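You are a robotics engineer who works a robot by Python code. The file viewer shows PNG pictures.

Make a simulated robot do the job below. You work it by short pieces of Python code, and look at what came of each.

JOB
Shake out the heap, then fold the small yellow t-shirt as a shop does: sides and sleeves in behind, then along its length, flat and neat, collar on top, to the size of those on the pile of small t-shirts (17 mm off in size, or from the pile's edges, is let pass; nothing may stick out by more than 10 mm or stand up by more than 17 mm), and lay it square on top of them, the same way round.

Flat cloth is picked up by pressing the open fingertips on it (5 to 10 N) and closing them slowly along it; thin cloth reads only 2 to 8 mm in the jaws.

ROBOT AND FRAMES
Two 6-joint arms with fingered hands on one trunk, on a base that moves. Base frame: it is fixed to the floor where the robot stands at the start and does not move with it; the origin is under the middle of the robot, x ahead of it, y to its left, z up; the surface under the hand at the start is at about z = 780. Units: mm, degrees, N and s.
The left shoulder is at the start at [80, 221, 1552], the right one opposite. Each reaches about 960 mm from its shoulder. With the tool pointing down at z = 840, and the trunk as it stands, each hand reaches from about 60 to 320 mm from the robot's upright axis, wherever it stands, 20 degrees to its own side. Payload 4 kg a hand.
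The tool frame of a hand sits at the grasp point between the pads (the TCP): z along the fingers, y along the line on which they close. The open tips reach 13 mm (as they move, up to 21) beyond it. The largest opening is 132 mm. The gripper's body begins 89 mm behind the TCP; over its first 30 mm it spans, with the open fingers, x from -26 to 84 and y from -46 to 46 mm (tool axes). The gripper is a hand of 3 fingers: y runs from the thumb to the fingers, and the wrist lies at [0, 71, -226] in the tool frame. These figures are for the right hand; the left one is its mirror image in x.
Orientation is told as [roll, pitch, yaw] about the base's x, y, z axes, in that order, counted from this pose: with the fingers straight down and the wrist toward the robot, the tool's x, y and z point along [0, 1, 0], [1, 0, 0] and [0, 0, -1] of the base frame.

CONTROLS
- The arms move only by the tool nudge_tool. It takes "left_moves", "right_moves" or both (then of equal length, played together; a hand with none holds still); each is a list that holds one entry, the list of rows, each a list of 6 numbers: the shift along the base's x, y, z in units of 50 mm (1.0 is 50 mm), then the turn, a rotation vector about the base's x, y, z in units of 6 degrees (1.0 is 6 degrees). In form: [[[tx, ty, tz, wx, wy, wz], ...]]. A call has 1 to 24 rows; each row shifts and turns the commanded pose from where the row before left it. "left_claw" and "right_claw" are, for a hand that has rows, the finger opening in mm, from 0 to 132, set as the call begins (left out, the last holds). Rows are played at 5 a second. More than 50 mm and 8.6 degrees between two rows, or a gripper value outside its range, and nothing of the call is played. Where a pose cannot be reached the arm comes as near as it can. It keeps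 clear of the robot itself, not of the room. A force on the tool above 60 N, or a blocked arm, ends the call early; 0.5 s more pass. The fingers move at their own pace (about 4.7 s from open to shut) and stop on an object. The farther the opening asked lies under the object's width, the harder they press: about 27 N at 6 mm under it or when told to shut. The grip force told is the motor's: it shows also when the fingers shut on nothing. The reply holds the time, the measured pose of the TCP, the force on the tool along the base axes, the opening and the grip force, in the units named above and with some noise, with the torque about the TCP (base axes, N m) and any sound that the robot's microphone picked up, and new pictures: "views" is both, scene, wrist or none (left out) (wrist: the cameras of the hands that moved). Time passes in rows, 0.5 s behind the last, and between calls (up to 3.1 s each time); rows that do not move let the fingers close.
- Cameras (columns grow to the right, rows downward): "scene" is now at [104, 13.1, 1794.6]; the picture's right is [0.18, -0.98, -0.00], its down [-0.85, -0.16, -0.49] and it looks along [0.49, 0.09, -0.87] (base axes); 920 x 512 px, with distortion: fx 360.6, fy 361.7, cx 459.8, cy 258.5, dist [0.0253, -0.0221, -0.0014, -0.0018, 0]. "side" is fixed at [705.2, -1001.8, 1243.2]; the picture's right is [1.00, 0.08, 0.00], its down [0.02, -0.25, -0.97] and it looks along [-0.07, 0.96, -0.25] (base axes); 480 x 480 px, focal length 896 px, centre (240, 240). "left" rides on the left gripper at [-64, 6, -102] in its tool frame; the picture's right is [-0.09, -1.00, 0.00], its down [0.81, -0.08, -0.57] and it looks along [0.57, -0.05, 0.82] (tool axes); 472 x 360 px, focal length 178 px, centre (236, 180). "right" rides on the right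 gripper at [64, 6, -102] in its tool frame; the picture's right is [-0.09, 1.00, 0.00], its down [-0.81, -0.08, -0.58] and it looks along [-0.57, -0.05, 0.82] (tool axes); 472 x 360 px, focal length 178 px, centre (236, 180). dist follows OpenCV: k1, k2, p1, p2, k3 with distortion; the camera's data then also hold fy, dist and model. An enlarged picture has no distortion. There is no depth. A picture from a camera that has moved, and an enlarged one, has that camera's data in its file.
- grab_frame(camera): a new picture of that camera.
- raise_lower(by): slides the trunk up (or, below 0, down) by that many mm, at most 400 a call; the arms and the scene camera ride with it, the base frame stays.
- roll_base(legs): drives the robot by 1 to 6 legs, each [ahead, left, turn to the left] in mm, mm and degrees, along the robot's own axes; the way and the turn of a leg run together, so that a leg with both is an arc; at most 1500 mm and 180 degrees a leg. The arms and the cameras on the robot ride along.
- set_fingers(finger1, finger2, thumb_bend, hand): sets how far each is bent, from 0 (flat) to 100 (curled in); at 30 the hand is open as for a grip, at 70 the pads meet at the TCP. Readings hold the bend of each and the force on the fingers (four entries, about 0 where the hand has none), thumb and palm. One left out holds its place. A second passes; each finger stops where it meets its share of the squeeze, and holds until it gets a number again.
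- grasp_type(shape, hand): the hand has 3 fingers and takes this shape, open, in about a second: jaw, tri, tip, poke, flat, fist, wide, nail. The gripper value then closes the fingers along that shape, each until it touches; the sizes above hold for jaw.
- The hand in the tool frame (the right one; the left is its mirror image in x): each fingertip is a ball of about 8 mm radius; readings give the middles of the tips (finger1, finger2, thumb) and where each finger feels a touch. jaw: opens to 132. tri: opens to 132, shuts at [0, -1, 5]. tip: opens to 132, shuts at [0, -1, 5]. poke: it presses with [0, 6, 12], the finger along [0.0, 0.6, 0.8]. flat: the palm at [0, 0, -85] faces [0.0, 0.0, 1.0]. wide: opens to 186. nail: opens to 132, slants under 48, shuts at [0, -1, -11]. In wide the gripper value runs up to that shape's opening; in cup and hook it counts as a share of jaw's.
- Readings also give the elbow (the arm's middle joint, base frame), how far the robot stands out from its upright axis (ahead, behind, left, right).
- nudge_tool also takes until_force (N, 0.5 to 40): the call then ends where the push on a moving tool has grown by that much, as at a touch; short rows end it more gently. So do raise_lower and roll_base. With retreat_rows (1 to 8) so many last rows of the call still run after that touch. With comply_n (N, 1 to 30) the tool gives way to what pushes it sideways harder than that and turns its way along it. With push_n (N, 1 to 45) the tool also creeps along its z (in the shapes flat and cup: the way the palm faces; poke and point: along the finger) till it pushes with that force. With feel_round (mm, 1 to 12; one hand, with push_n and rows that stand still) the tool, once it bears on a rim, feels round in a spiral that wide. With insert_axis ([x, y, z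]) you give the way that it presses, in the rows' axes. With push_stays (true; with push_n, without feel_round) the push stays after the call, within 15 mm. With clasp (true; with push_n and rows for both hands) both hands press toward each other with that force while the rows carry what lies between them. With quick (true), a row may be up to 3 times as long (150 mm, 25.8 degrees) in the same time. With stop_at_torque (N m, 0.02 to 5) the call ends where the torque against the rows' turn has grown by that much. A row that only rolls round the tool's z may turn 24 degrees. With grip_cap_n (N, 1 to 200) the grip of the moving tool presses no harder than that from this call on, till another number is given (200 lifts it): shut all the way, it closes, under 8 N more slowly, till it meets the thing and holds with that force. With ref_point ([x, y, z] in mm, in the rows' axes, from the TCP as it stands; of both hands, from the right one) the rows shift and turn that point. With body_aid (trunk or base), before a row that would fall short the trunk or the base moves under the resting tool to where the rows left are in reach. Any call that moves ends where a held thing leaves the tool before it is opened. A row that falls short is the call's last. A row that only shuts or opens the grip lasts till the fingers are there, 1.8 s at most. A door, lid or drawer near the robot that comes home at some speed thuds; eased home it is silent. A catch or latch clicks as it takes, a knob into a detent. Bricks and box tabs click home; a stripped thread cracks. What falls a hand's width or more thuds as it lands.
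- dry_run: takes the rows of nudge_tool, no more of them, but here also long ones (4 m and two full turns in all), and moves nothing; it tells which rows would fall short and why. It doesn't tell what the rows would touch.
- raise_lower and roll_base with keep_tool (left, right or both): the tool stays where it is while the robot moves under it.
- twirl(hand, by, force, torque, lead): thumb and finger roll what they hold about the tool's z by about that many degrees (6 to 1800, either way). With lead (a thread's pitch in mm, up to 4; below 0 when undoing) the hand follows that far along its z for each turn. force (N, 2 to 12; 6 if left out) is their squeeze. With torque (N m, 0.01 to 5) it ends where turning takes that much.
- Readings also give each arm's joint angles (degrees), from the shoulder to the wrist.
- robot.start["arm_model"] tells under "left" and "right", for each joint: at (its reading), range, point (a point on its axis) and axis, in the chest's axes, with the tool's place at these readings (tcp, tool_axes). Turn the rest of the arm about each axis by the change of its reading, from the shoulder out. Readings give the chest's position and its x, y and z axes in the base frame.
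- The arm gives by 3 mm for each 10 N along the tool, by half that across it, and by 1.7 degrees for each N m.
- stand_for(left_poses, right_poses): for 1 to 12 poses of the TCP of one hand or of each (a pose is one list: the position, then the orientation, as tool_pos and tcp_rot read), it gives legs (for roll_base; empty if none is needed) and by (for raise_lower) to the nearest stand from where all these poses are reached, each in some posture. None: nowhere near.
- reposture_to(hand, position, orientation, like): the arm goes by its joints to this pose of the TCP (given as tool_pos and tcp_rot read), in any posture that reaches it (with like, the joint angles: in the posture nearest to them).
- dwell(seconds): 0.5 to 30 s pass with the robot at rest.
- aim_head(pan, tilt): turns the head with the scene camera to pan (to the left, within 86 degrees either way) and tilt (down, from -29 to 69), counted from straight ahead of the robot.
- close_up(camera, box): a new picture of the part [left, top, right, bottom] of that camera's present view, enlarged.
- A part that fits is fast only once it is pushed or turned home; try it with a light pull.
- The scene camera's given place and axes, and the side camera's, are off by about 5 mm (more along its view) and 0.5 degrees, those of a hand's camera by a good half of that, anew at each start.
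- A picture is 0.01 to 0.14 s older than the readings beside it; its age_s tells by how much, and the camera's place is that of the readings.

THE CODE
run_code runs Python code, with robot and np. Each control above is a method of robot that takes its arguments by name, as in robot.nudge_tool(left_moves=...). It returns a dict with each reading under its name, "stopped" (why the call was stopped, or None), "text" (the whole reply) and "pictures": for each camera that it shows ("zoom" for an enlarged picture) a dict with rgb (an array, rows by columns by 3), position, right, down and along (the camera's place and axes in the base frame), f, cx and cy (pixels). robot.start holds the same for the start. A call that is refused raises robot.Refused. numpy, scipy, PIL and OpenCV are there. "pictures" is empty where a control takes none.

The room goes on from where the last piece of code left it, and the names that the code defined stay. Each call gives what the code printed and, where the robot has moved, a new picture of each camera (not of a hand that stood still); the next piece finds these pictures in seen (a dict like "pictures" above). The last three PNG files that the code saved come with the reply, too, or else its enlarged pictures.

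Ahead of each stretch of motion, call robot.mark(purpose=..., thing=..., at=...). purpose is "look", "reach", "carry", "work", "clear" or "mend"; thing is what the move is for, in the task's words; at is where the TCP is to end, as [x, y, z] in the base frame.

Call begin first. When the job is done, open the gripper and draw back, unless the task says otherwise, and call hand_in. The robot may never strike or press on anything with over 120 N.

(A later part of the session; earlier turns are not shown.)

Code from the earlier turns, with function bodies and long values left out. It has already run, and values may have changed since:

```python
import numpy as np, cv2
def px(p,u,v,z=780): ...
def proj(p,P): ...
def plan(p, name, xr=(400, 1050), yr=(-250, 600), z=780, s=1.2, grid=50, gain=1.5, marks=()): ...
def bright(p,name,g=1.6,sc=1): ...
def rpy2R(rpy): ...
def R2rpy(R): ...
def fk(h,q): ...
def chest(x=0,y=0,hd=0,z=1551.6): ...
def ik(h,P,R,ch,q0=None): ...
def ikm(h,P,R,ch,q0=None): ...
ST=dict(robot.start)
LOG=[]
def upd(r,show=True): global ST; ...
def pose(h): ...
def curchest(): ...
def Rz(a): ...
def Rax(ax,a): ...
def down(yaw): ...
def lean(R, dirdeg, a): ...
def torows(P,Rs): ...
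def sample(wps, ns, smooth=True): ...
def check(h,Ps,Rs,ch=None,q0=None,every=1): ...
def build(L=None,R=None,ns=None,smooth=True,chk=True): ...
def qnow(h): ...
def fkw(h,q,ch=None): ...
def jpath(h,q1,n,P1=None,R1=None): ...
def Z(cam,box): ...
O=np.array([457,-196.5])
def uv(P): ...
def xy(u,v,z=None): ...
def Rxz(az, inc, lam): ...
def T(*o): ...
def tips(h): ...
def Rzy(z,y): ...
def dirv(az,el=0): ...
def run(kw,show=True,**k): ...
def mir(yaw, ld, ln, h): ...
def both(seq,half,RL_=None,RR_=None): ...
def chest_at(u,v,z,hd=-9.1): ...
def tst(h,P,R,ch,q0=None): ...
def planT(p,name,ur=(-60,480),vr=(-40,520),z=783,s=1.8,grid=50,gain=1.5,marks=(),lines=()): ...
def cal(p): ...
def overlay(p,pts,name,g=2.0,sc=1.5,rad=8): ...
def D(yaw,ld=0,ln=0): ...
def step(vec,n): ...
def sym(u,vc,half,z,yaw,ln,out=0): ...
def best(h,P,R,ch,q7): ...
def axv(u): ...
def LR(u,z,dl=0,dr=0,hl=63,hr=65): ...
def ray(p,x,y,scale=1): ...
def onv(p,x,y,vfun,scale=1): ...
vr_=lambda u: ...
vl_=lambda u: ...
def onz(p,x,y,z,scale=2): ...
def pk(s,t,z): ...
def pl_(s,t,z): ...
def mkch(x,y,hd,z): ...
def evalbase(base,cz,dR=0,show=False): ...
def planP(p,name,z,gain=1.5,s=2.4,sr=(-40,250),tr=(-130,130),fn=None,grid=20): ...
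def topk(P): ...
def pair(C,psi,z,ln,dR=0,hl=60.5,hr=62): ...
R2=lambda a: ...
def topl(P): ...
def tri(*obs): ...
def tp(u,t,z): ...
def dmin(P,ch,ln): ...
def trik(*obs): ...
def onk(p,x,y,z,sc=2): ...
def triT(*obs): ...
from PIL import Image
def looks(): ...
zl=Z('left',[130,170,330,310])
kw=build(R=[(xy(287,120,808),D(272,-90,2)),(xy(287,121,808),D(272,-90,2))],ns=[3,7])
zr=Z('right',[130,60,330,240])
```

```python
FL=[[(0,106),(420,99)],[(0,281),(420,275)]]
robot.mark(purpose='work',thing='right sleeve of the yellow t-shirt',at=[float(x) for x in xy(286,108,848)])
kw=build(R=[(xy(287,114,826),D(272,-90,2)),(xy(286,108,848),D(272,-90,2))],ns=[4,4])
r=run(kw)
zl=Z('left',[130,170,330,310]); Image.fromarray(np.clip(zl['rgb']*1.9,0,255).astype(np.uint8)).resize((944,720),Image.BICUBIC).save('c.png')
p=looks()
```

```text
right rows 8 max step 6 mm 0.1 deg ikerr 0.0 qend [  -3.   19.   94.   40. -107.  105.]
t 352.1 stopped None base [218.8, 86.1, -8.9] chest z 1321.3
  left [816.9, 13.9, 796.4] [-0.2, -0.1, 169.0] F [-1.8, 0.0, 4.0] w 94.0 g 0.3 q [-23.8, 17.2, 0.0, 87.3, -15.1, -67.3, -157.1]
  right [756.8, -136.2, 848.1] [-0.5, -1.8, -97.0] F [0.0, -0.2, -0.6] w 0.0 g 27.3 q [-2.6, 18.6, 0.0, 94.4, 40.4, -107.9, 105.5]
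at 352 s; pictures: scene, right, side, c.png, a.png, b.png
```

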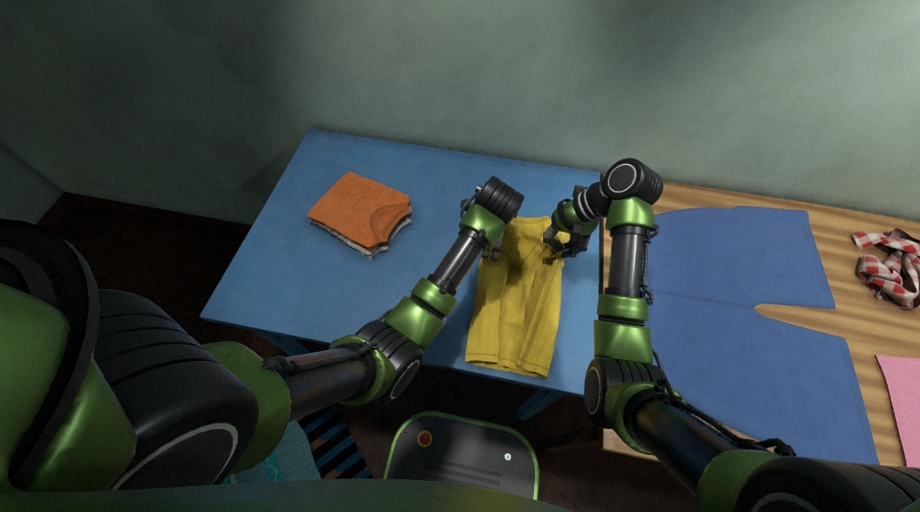

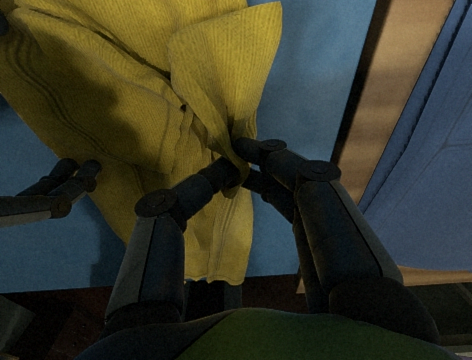

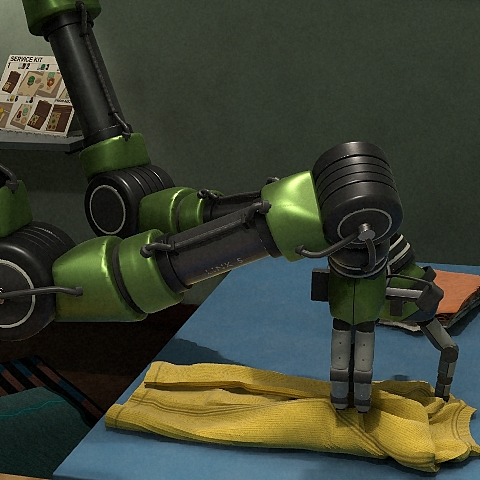

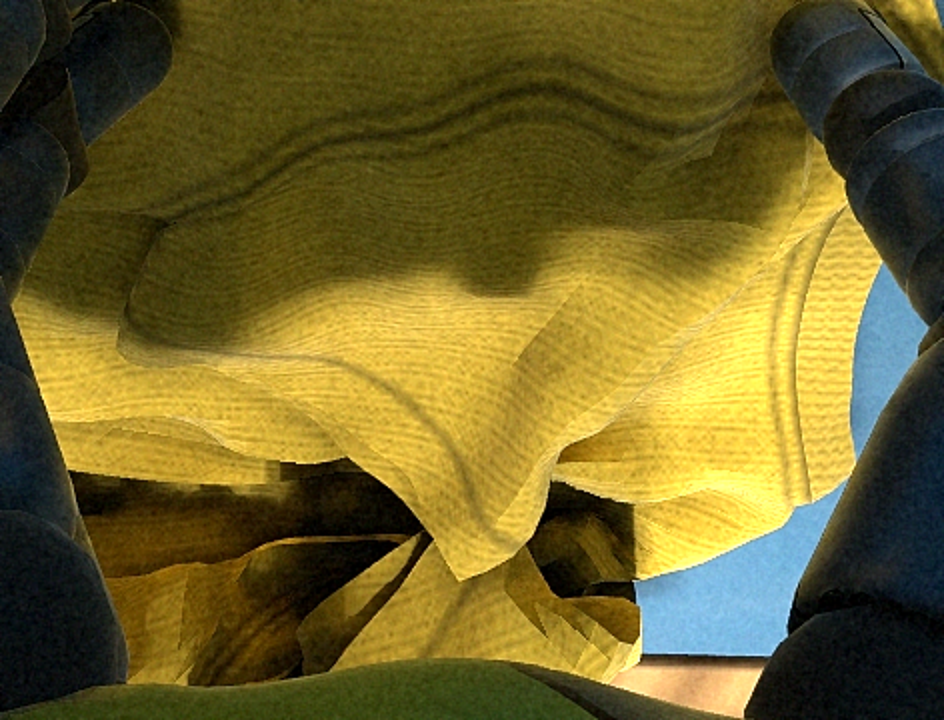

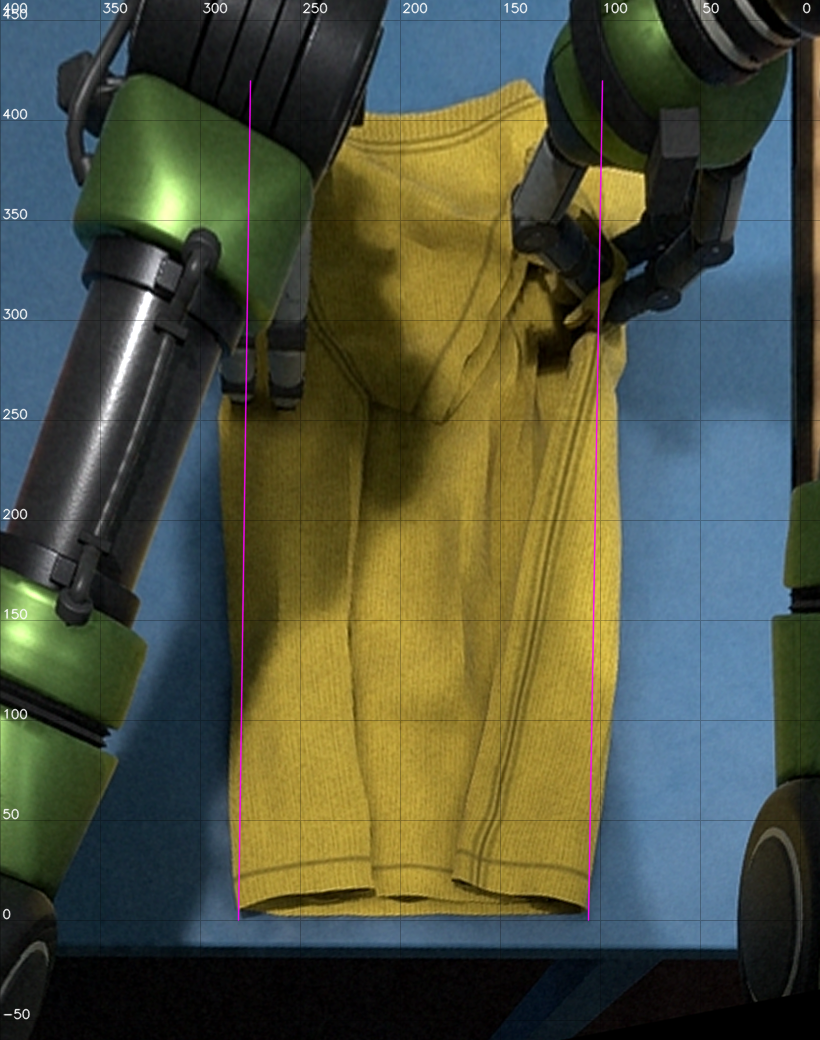

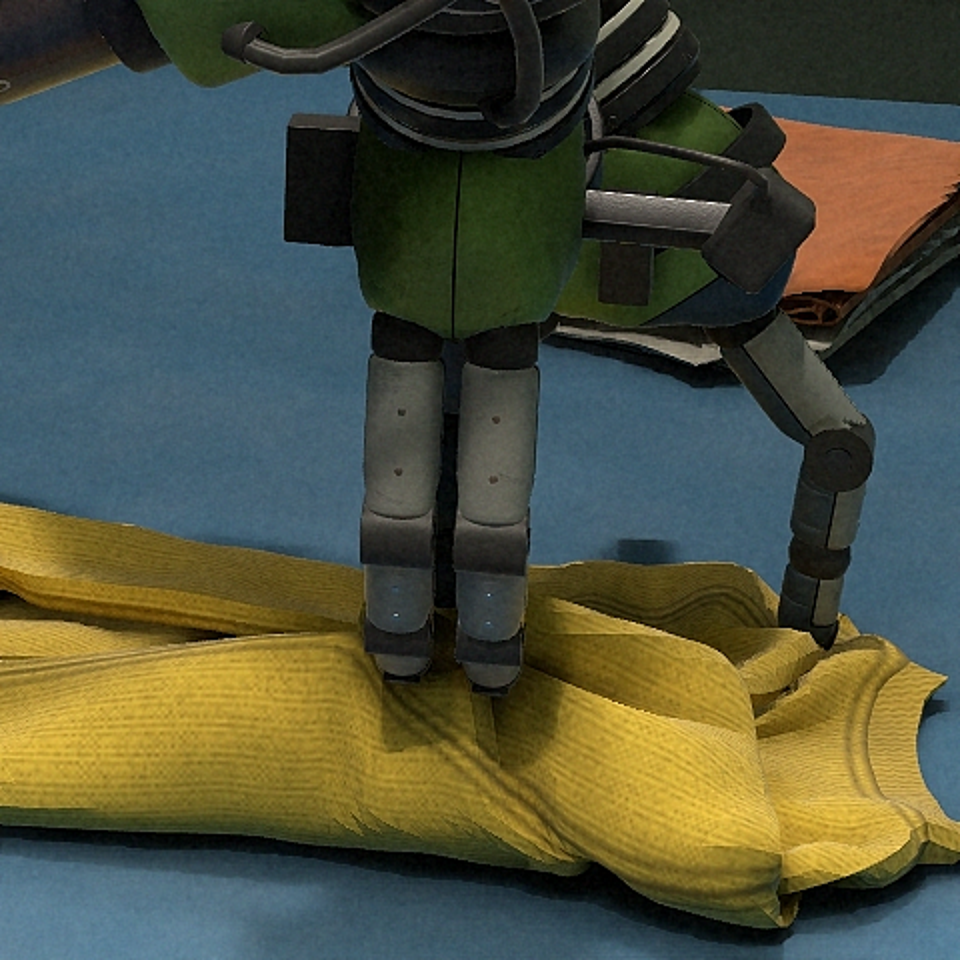

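```python
zr=Z('right',[120,0,320,200]); Image.fromarray(np.clip(zr['rgb']*1.6,0,255).astype(np.uint8)).resize((944,720),Image.BICUBIC).save('a.png')
zr2=Z('right',[150,170,290,300]); Image.fromarray(np.clip(zr2['rgb']*1.6,0,255).astype(np.uint8)).resize((944,720),Image.BICUBIC).save('b.png')
zl2=Z('left',[0,180,240,330]); Image.fromarray(np.clip(zl2['rgb']*1.8,0,255).astype(np.uint8)).resize((944,720),Image.BICUBIC).save('c.png')
```

```text
at 352 s; pictures: a.png, b.png, c.png
```

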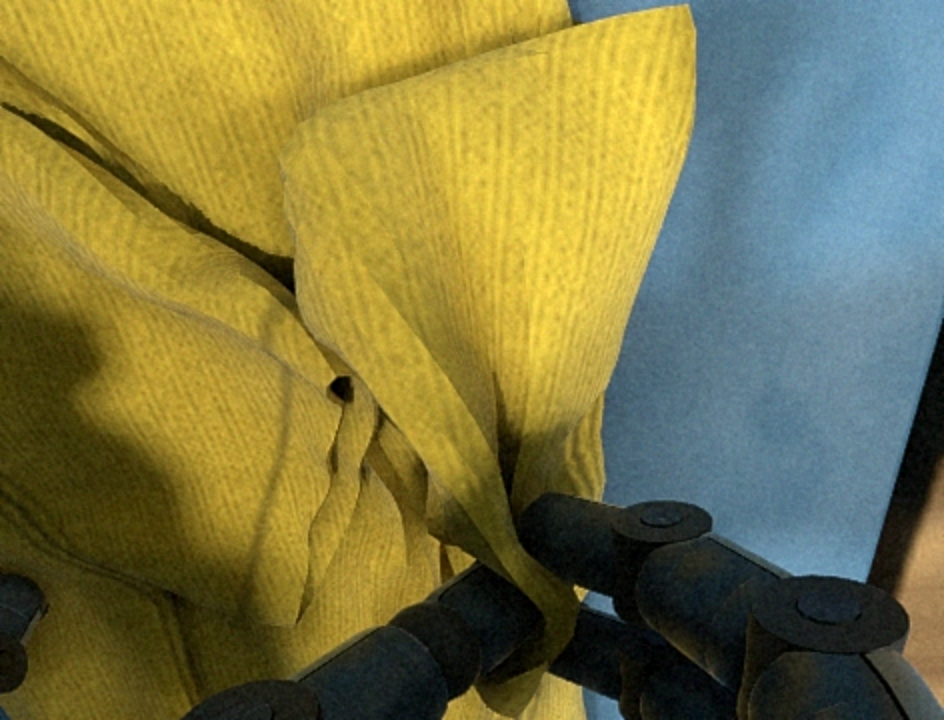

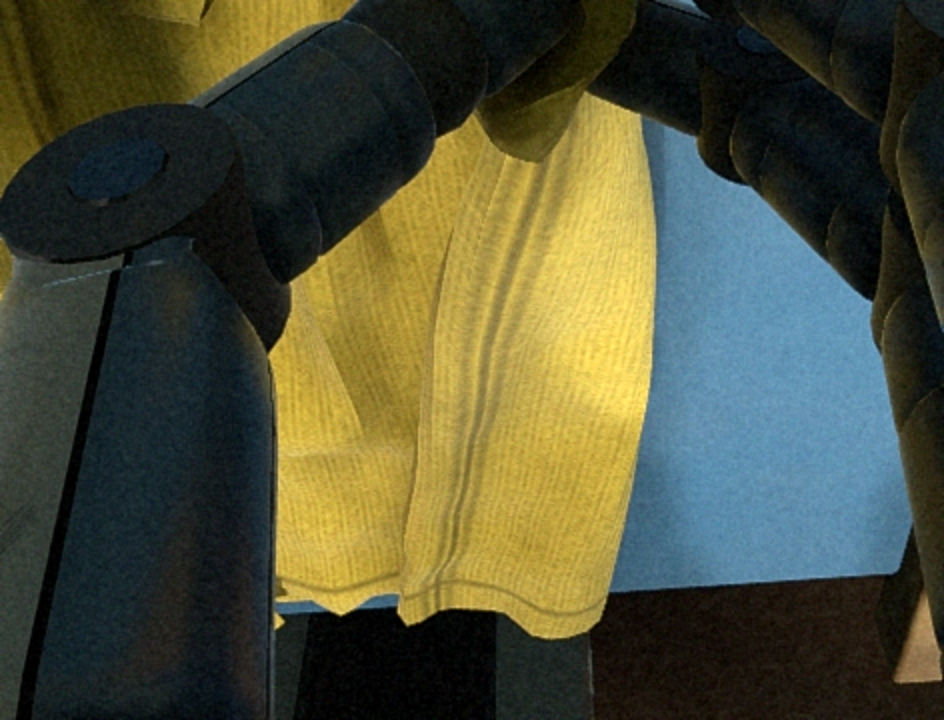

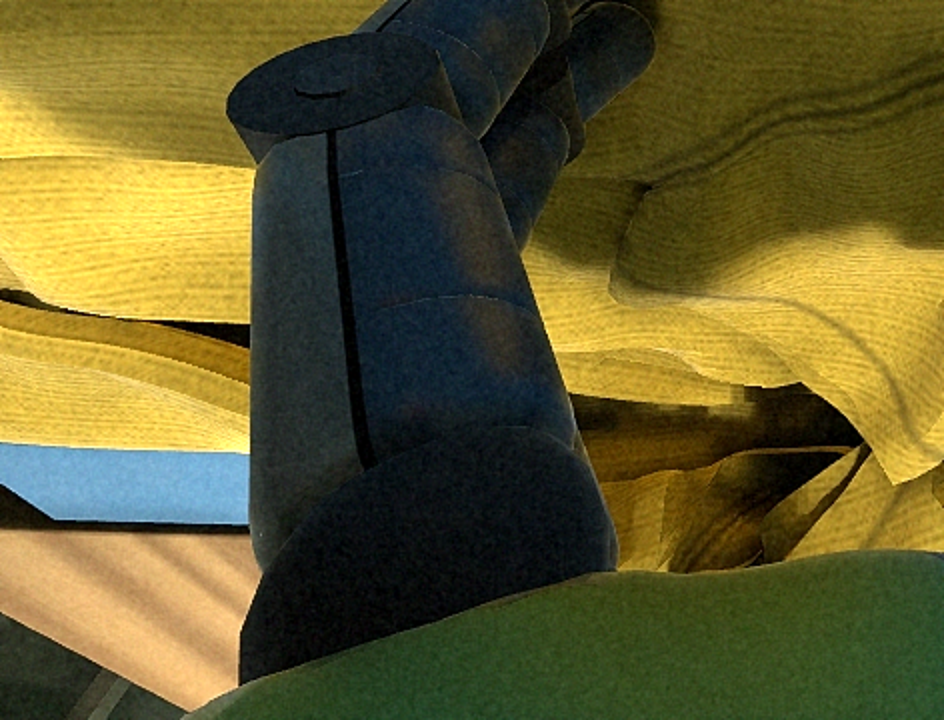

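```python
def LN(yaw,fwd,left):
    a=np.hypot(fwd,left); return D(yaw,np.degrees(np.arctan2(left,fwd)),a)
print(np.round(LN(272,20,0)[:,2],2),np.round(LN(272,0,20)[:,2],2))
kw=build(R=[(xy(284,116,860),LN(274,20,8))],ns=[7])
r=run(kw)
zl=Z('left',[130,170,330,310]); Image.fromarray(np.clip(zl['rgb']*1.9,0,255).astype(np.uint8)).resize((944,720),Image.BICUBIC).save('c.png')
p=looks()
```

```text
[ 0.3 -0.1 -0.9] [ 0.1  0.3 -0.9]
right rows 7 max step 2 mm 3.2 deg ikerr 0.0 qend [  1.   7. 107.  48. -95.  91.]
t 354.0 stopped None base [218.8, 86.1, -8.9] chest z 1321.3
  left [816.8, 13.9, 796.4] [-0.2, -0.1, 169.0] F [-1.6, -0.2, 4.1] w 93.8 g 0.3 q [-23.8, 17.3, 0.0, 87.2, -15.1, -67.2, -157.1]
  right [756.0, -127.9, 860.6] [20.7, 6.4, -94.5] F [0.4, -0.2, -0.4] w 0.0 g 27.0 q [0.9, 6.6, 0.0, 108.4, 48.0, -95.0, 91.4]
at 354 s; pictures: scene, right, side, c.png, a.png, b.png
```

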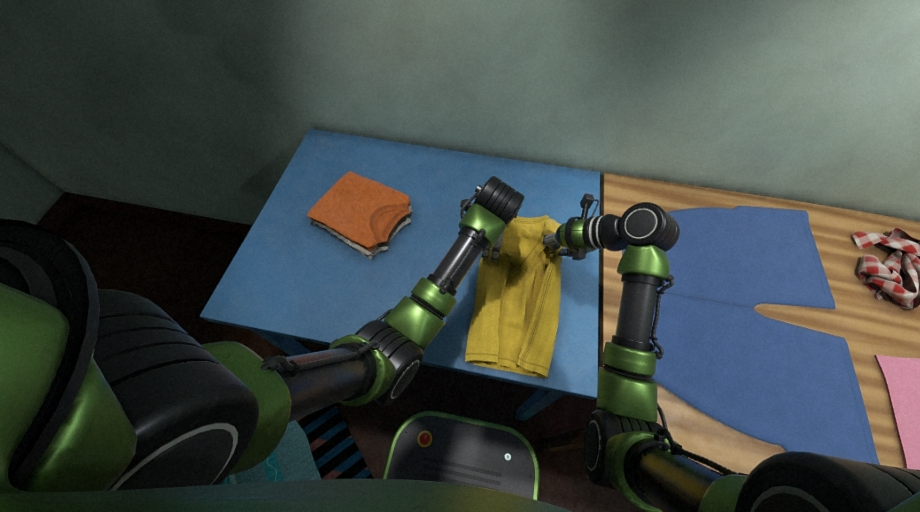

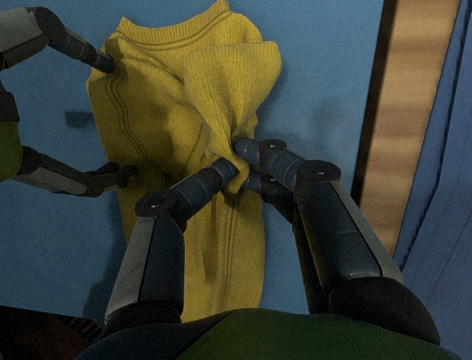

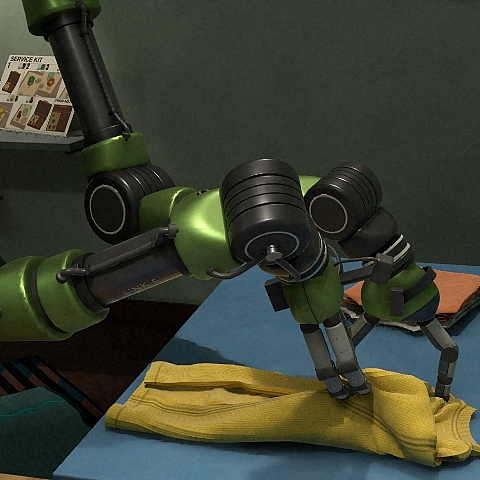

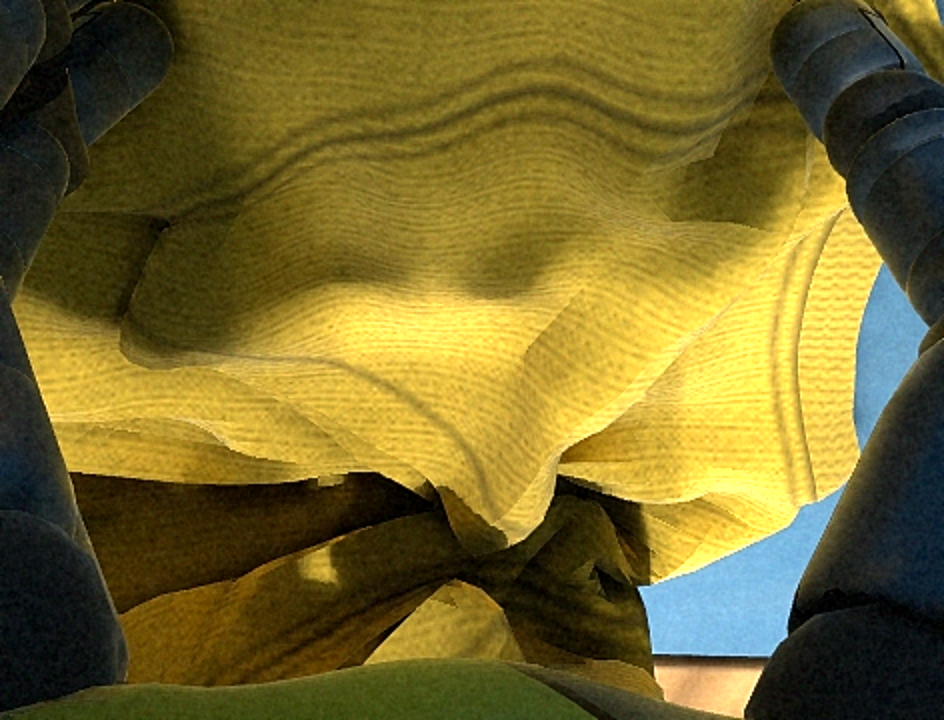

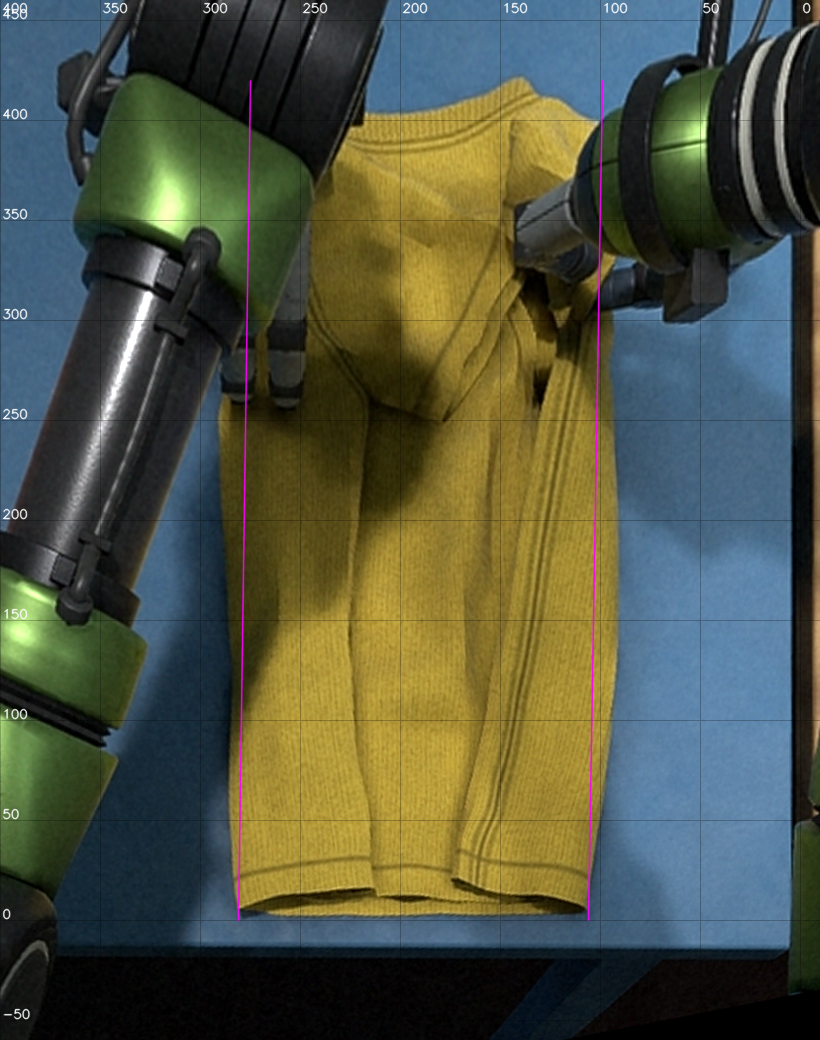

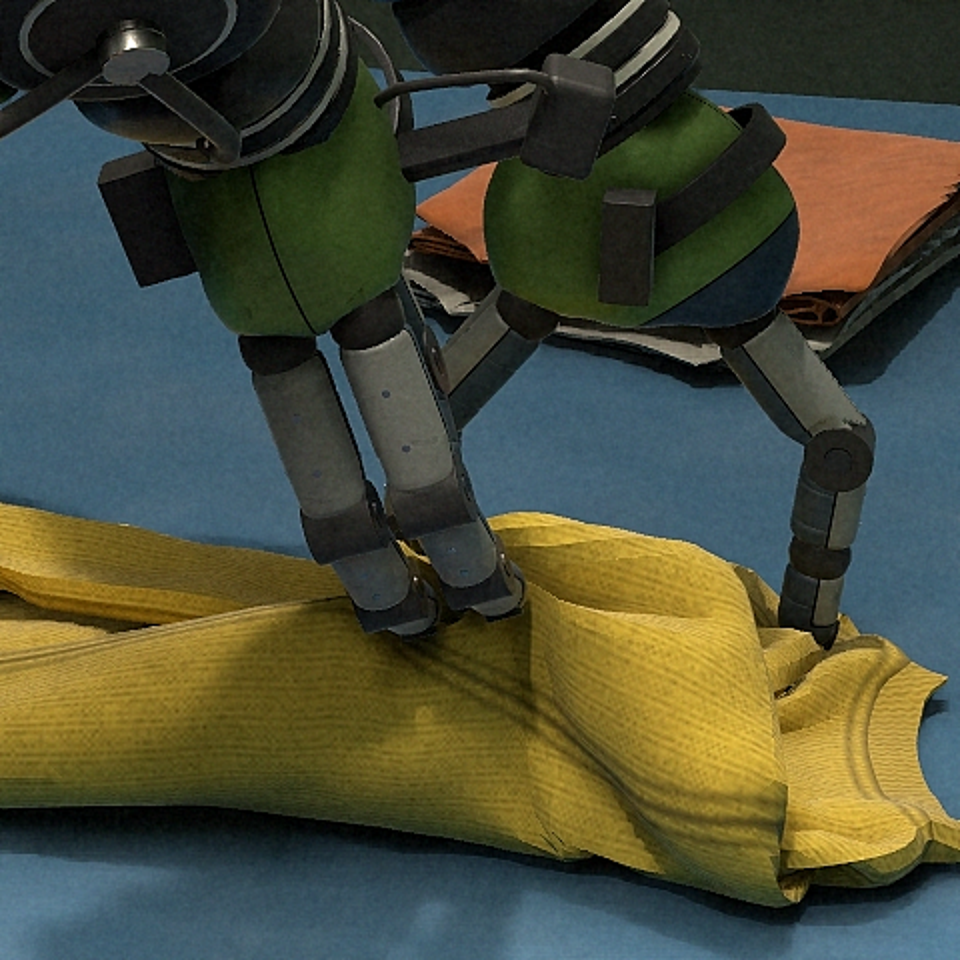

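```python
kw=build(R=[(xy(282,140,860),LN(276,18,18)),(xy(279,166,846),LN(278,14,28))],ns=[4,5])
r=run(kw)
zr=Z('right',[60,0,340,215]); Image.fromarray(np.clip(zr['rgb']*1.6,0,255).astype(np.uint8)).resize((944,720),Image.BICUBIC).save('c.png')
p=looks()
```

```text
right rows 9 max step 6 mm 2.5 deg ikerr 0.0 qend [  3.  10.  95.  68. -95.  85.]
t 356.5 stopped None base [218.8, 86.1, -8.9] chest z 1321.3
  left [816.8, 13.9, 796.5] [-0.2, -0.1, 169.0] F [-1.6, 0.0, 3.8] w 93.8 g 0.4 q [-23.8, 17.3, 0.0, 87.2, -15.1, -67.3, -157.1]
  right [759.3, -78.4, 845.9] [19.0, 25.5, -86.9] F [0.5, -0.2, -0.3] w 0.0 g 26.8 q [3.3, 9.0, 0.0, 96.1, 68.4, -95.4, 85.5]
at 357 s; pictures: scene, right, side, c.png, a.png, b.png
```

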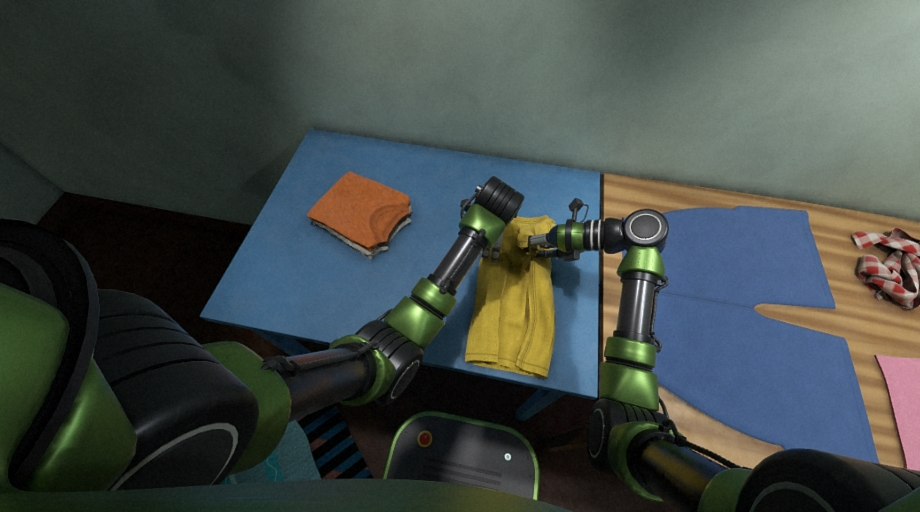

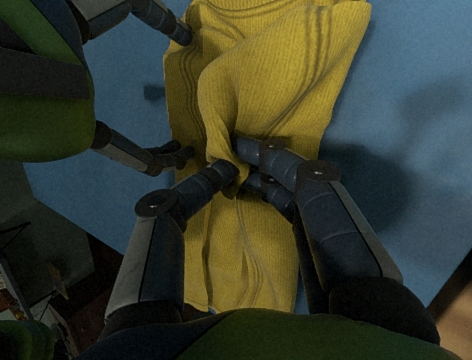

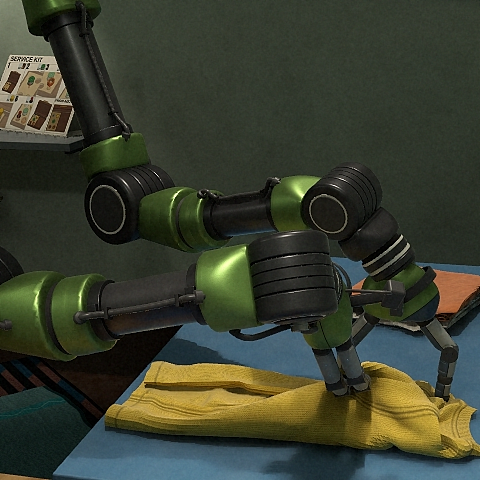

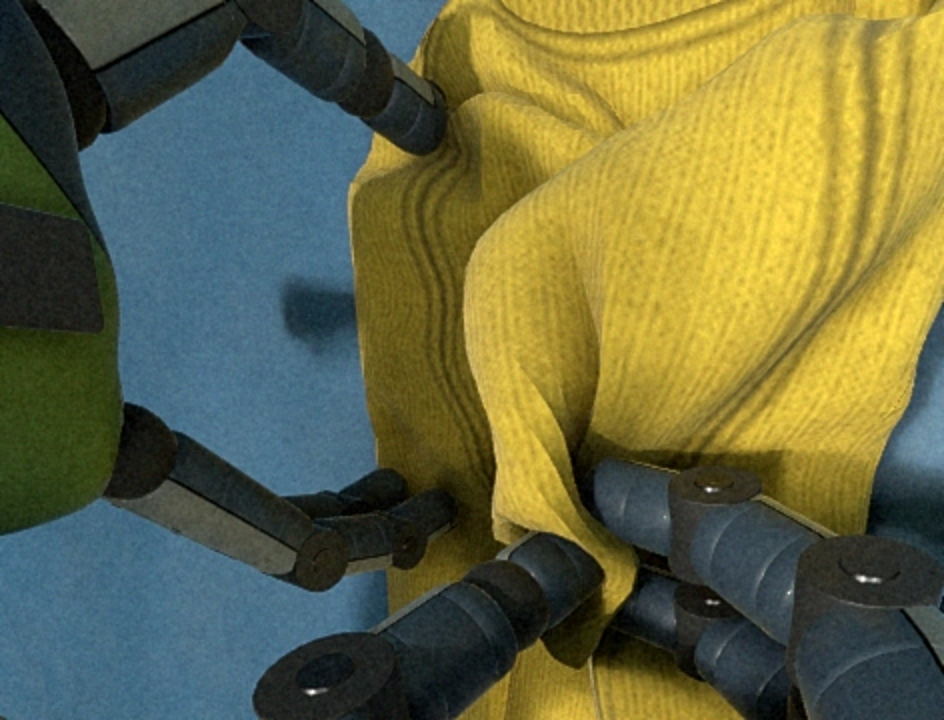

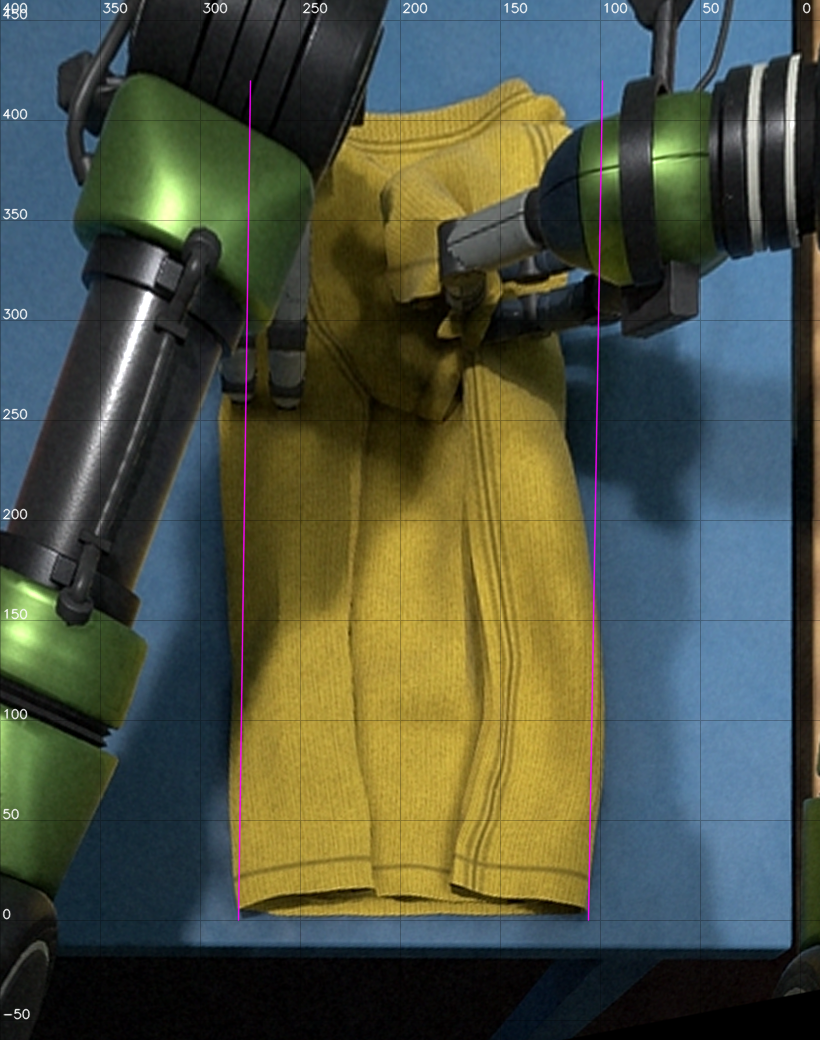

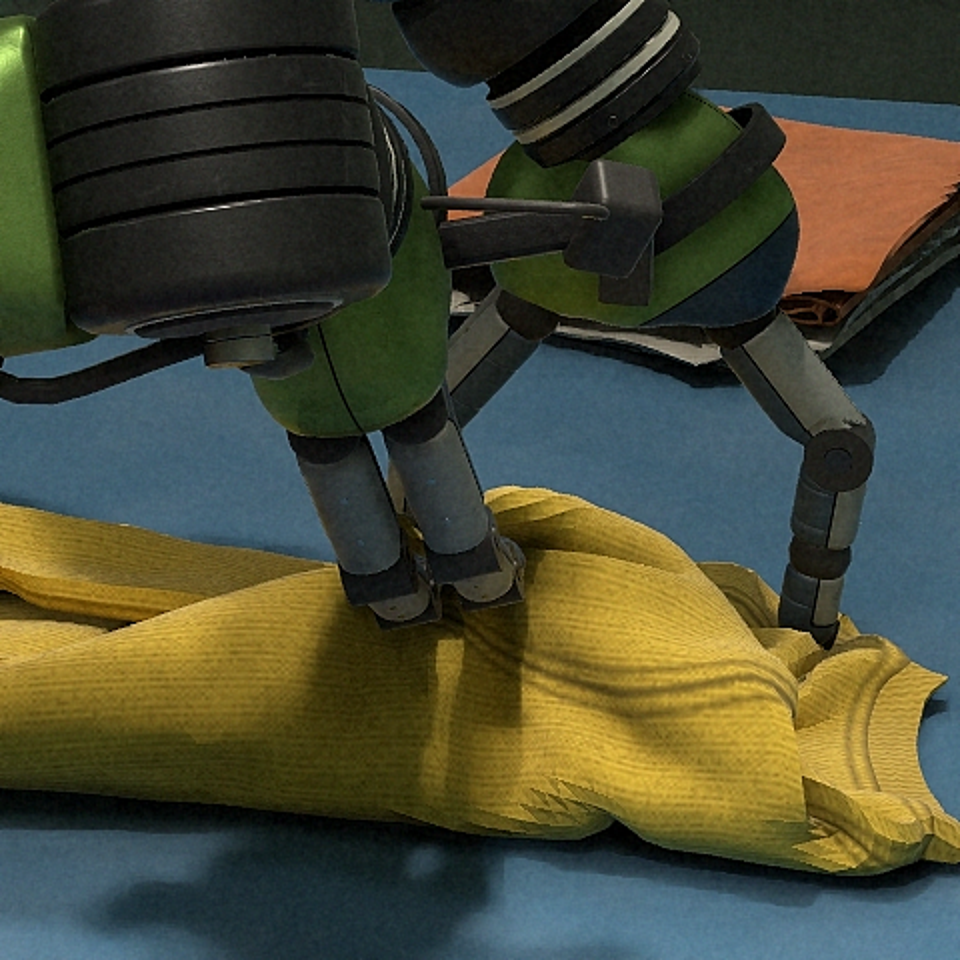

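```python
robot.mark(purpose='work',thing='left side fold of the yellow t-shirt',at=[float(x) for x in xy(320,244,800)])
kw=build(L=[(xy(321,266,800.5),D(178)),(xy(321,265,800.3),D(178)),(xy(320,243,800.3),D(183))],ns=[2,2,7])
r=run(kw,left_claw=104)
zl=Z('left',[100,100,380,310]); Image.fromarray(np.clip(zl['rgb']*1.9,0,255).astype(np.uint8)).resize((944,720),Image.BICUBIC).save('c.png')
p=looks()
```

```text
left rows 11 max step 5 mm 0.7 deg ikerr 0.0 qend [ -27.   20.   84.  -20.  -69. -149.]
t 359.1 stopped None base [218.8, 86.1, -8.9] chest z 1321.3
  left [812.3, -8.2, 799.2] [0.1, -0.1, 173.4] F [-1.2, -0.2, -0.3] w 104.0 g 0.0 q [-26.7, 18.9, 0.0, 85.3, -19.5, -69.1, -149.7]
  right [759.7, -78.1, 845.9] [19.0, 25.5, -86.8] F [0.5, 0.0, -0.1] w 0.0 g 27.4 q [3.2, 9.0, 0.0, 96.2, 68.4, -95.3, 85.6]
at 361 s; pictures: scene, left, side, c.png, a.png, b.png
```

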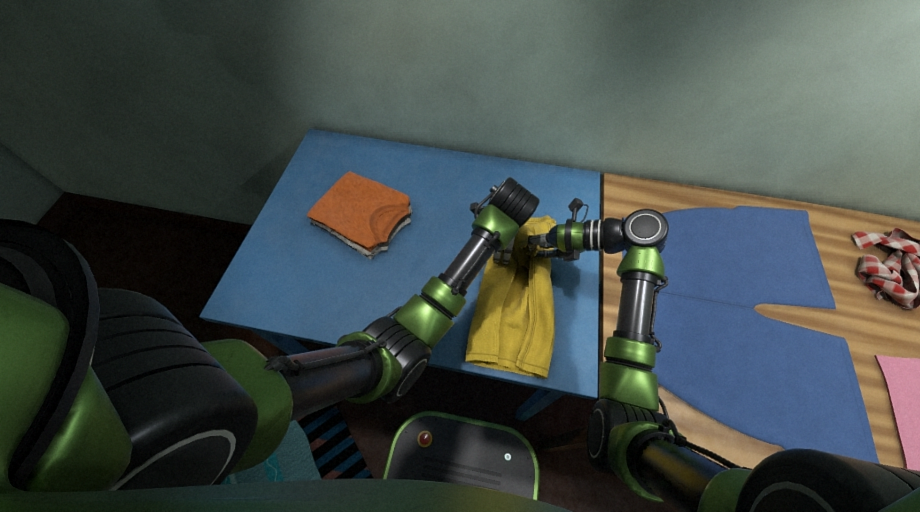

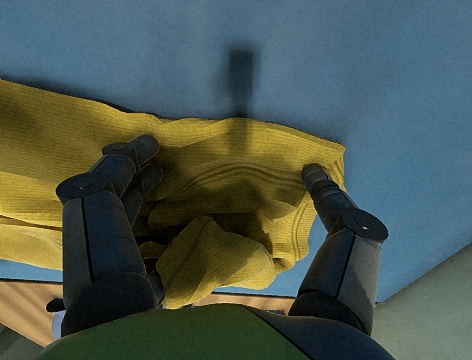

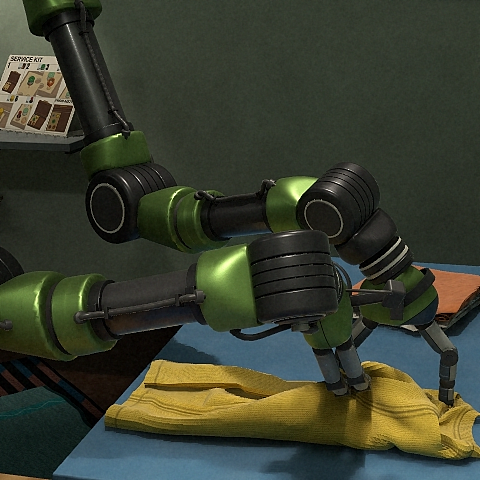

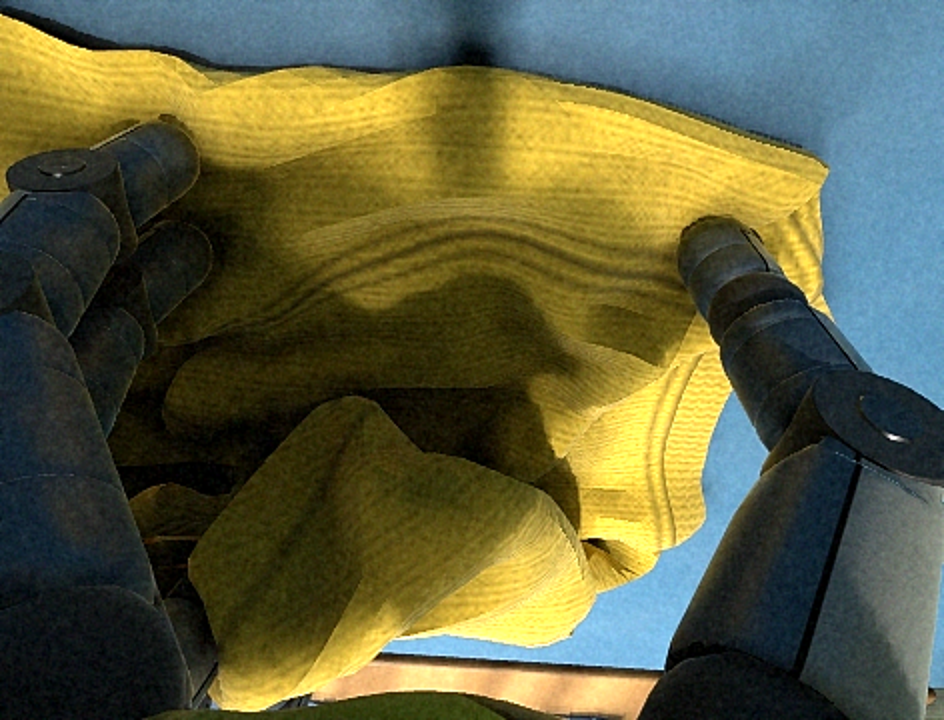

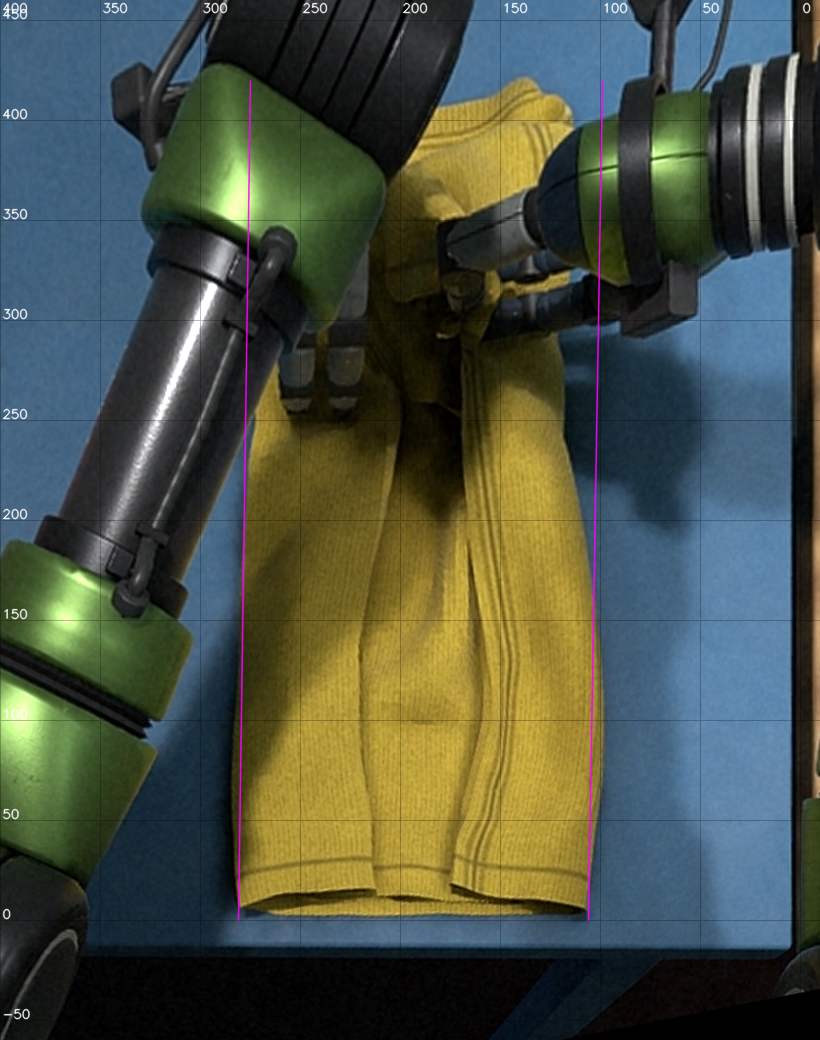

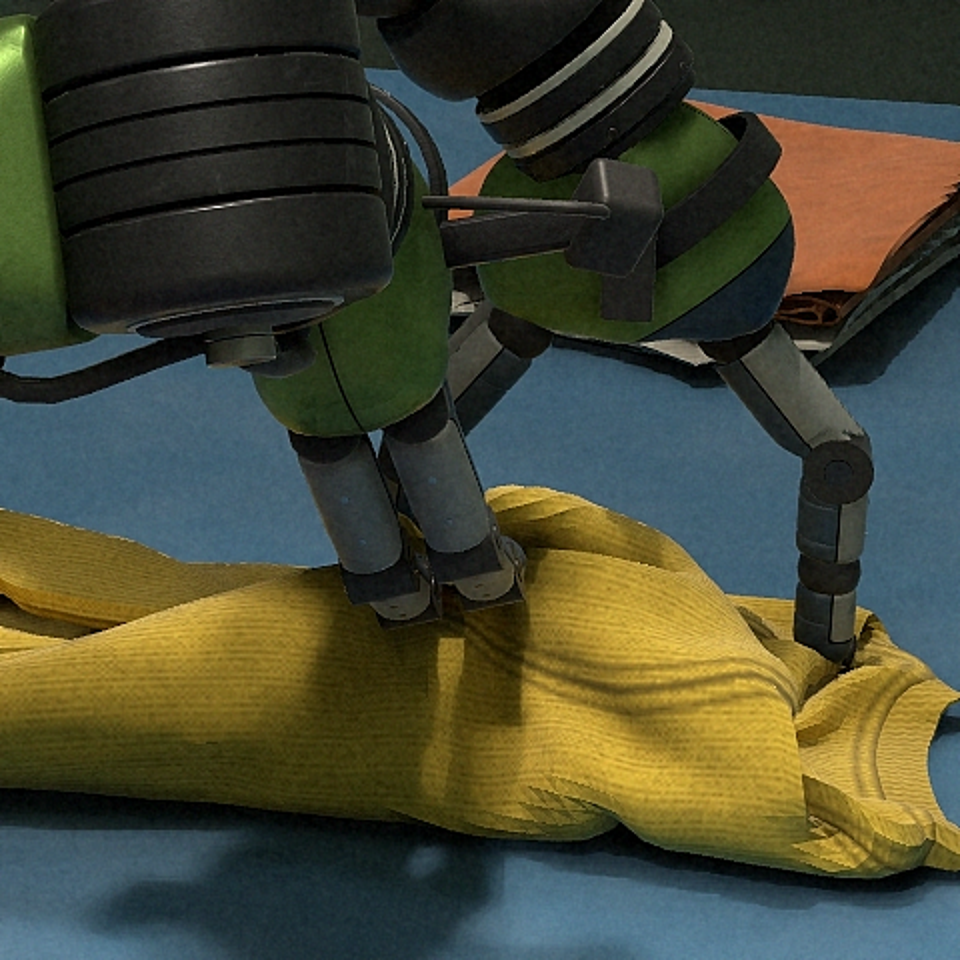

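```python
ql=robot.grab_frame(camera='left')['pictures']['left']; qr=robot.grab_frame(camera='right')['pictures']['right']
planT(ql,'a.png',ur=(120,460),vr=(60,340),z=790,s=2.8,gain=1.6,lines=FL)
planT(qr,'b.png',ur=(120,460),vr=(60,340),z=790,s=2.8,gain=1.6,lines=FL)
zr=Z('right',[110,0,370,200]); Image.fromarray(np.clip(zr['rgb']*1.6,0,255).astype(np.uint8)).resize((944,720),Image.BICUBIC).save('c.png')
```

```text
at 365 s; pictures: a.png, b.png, c.png
```

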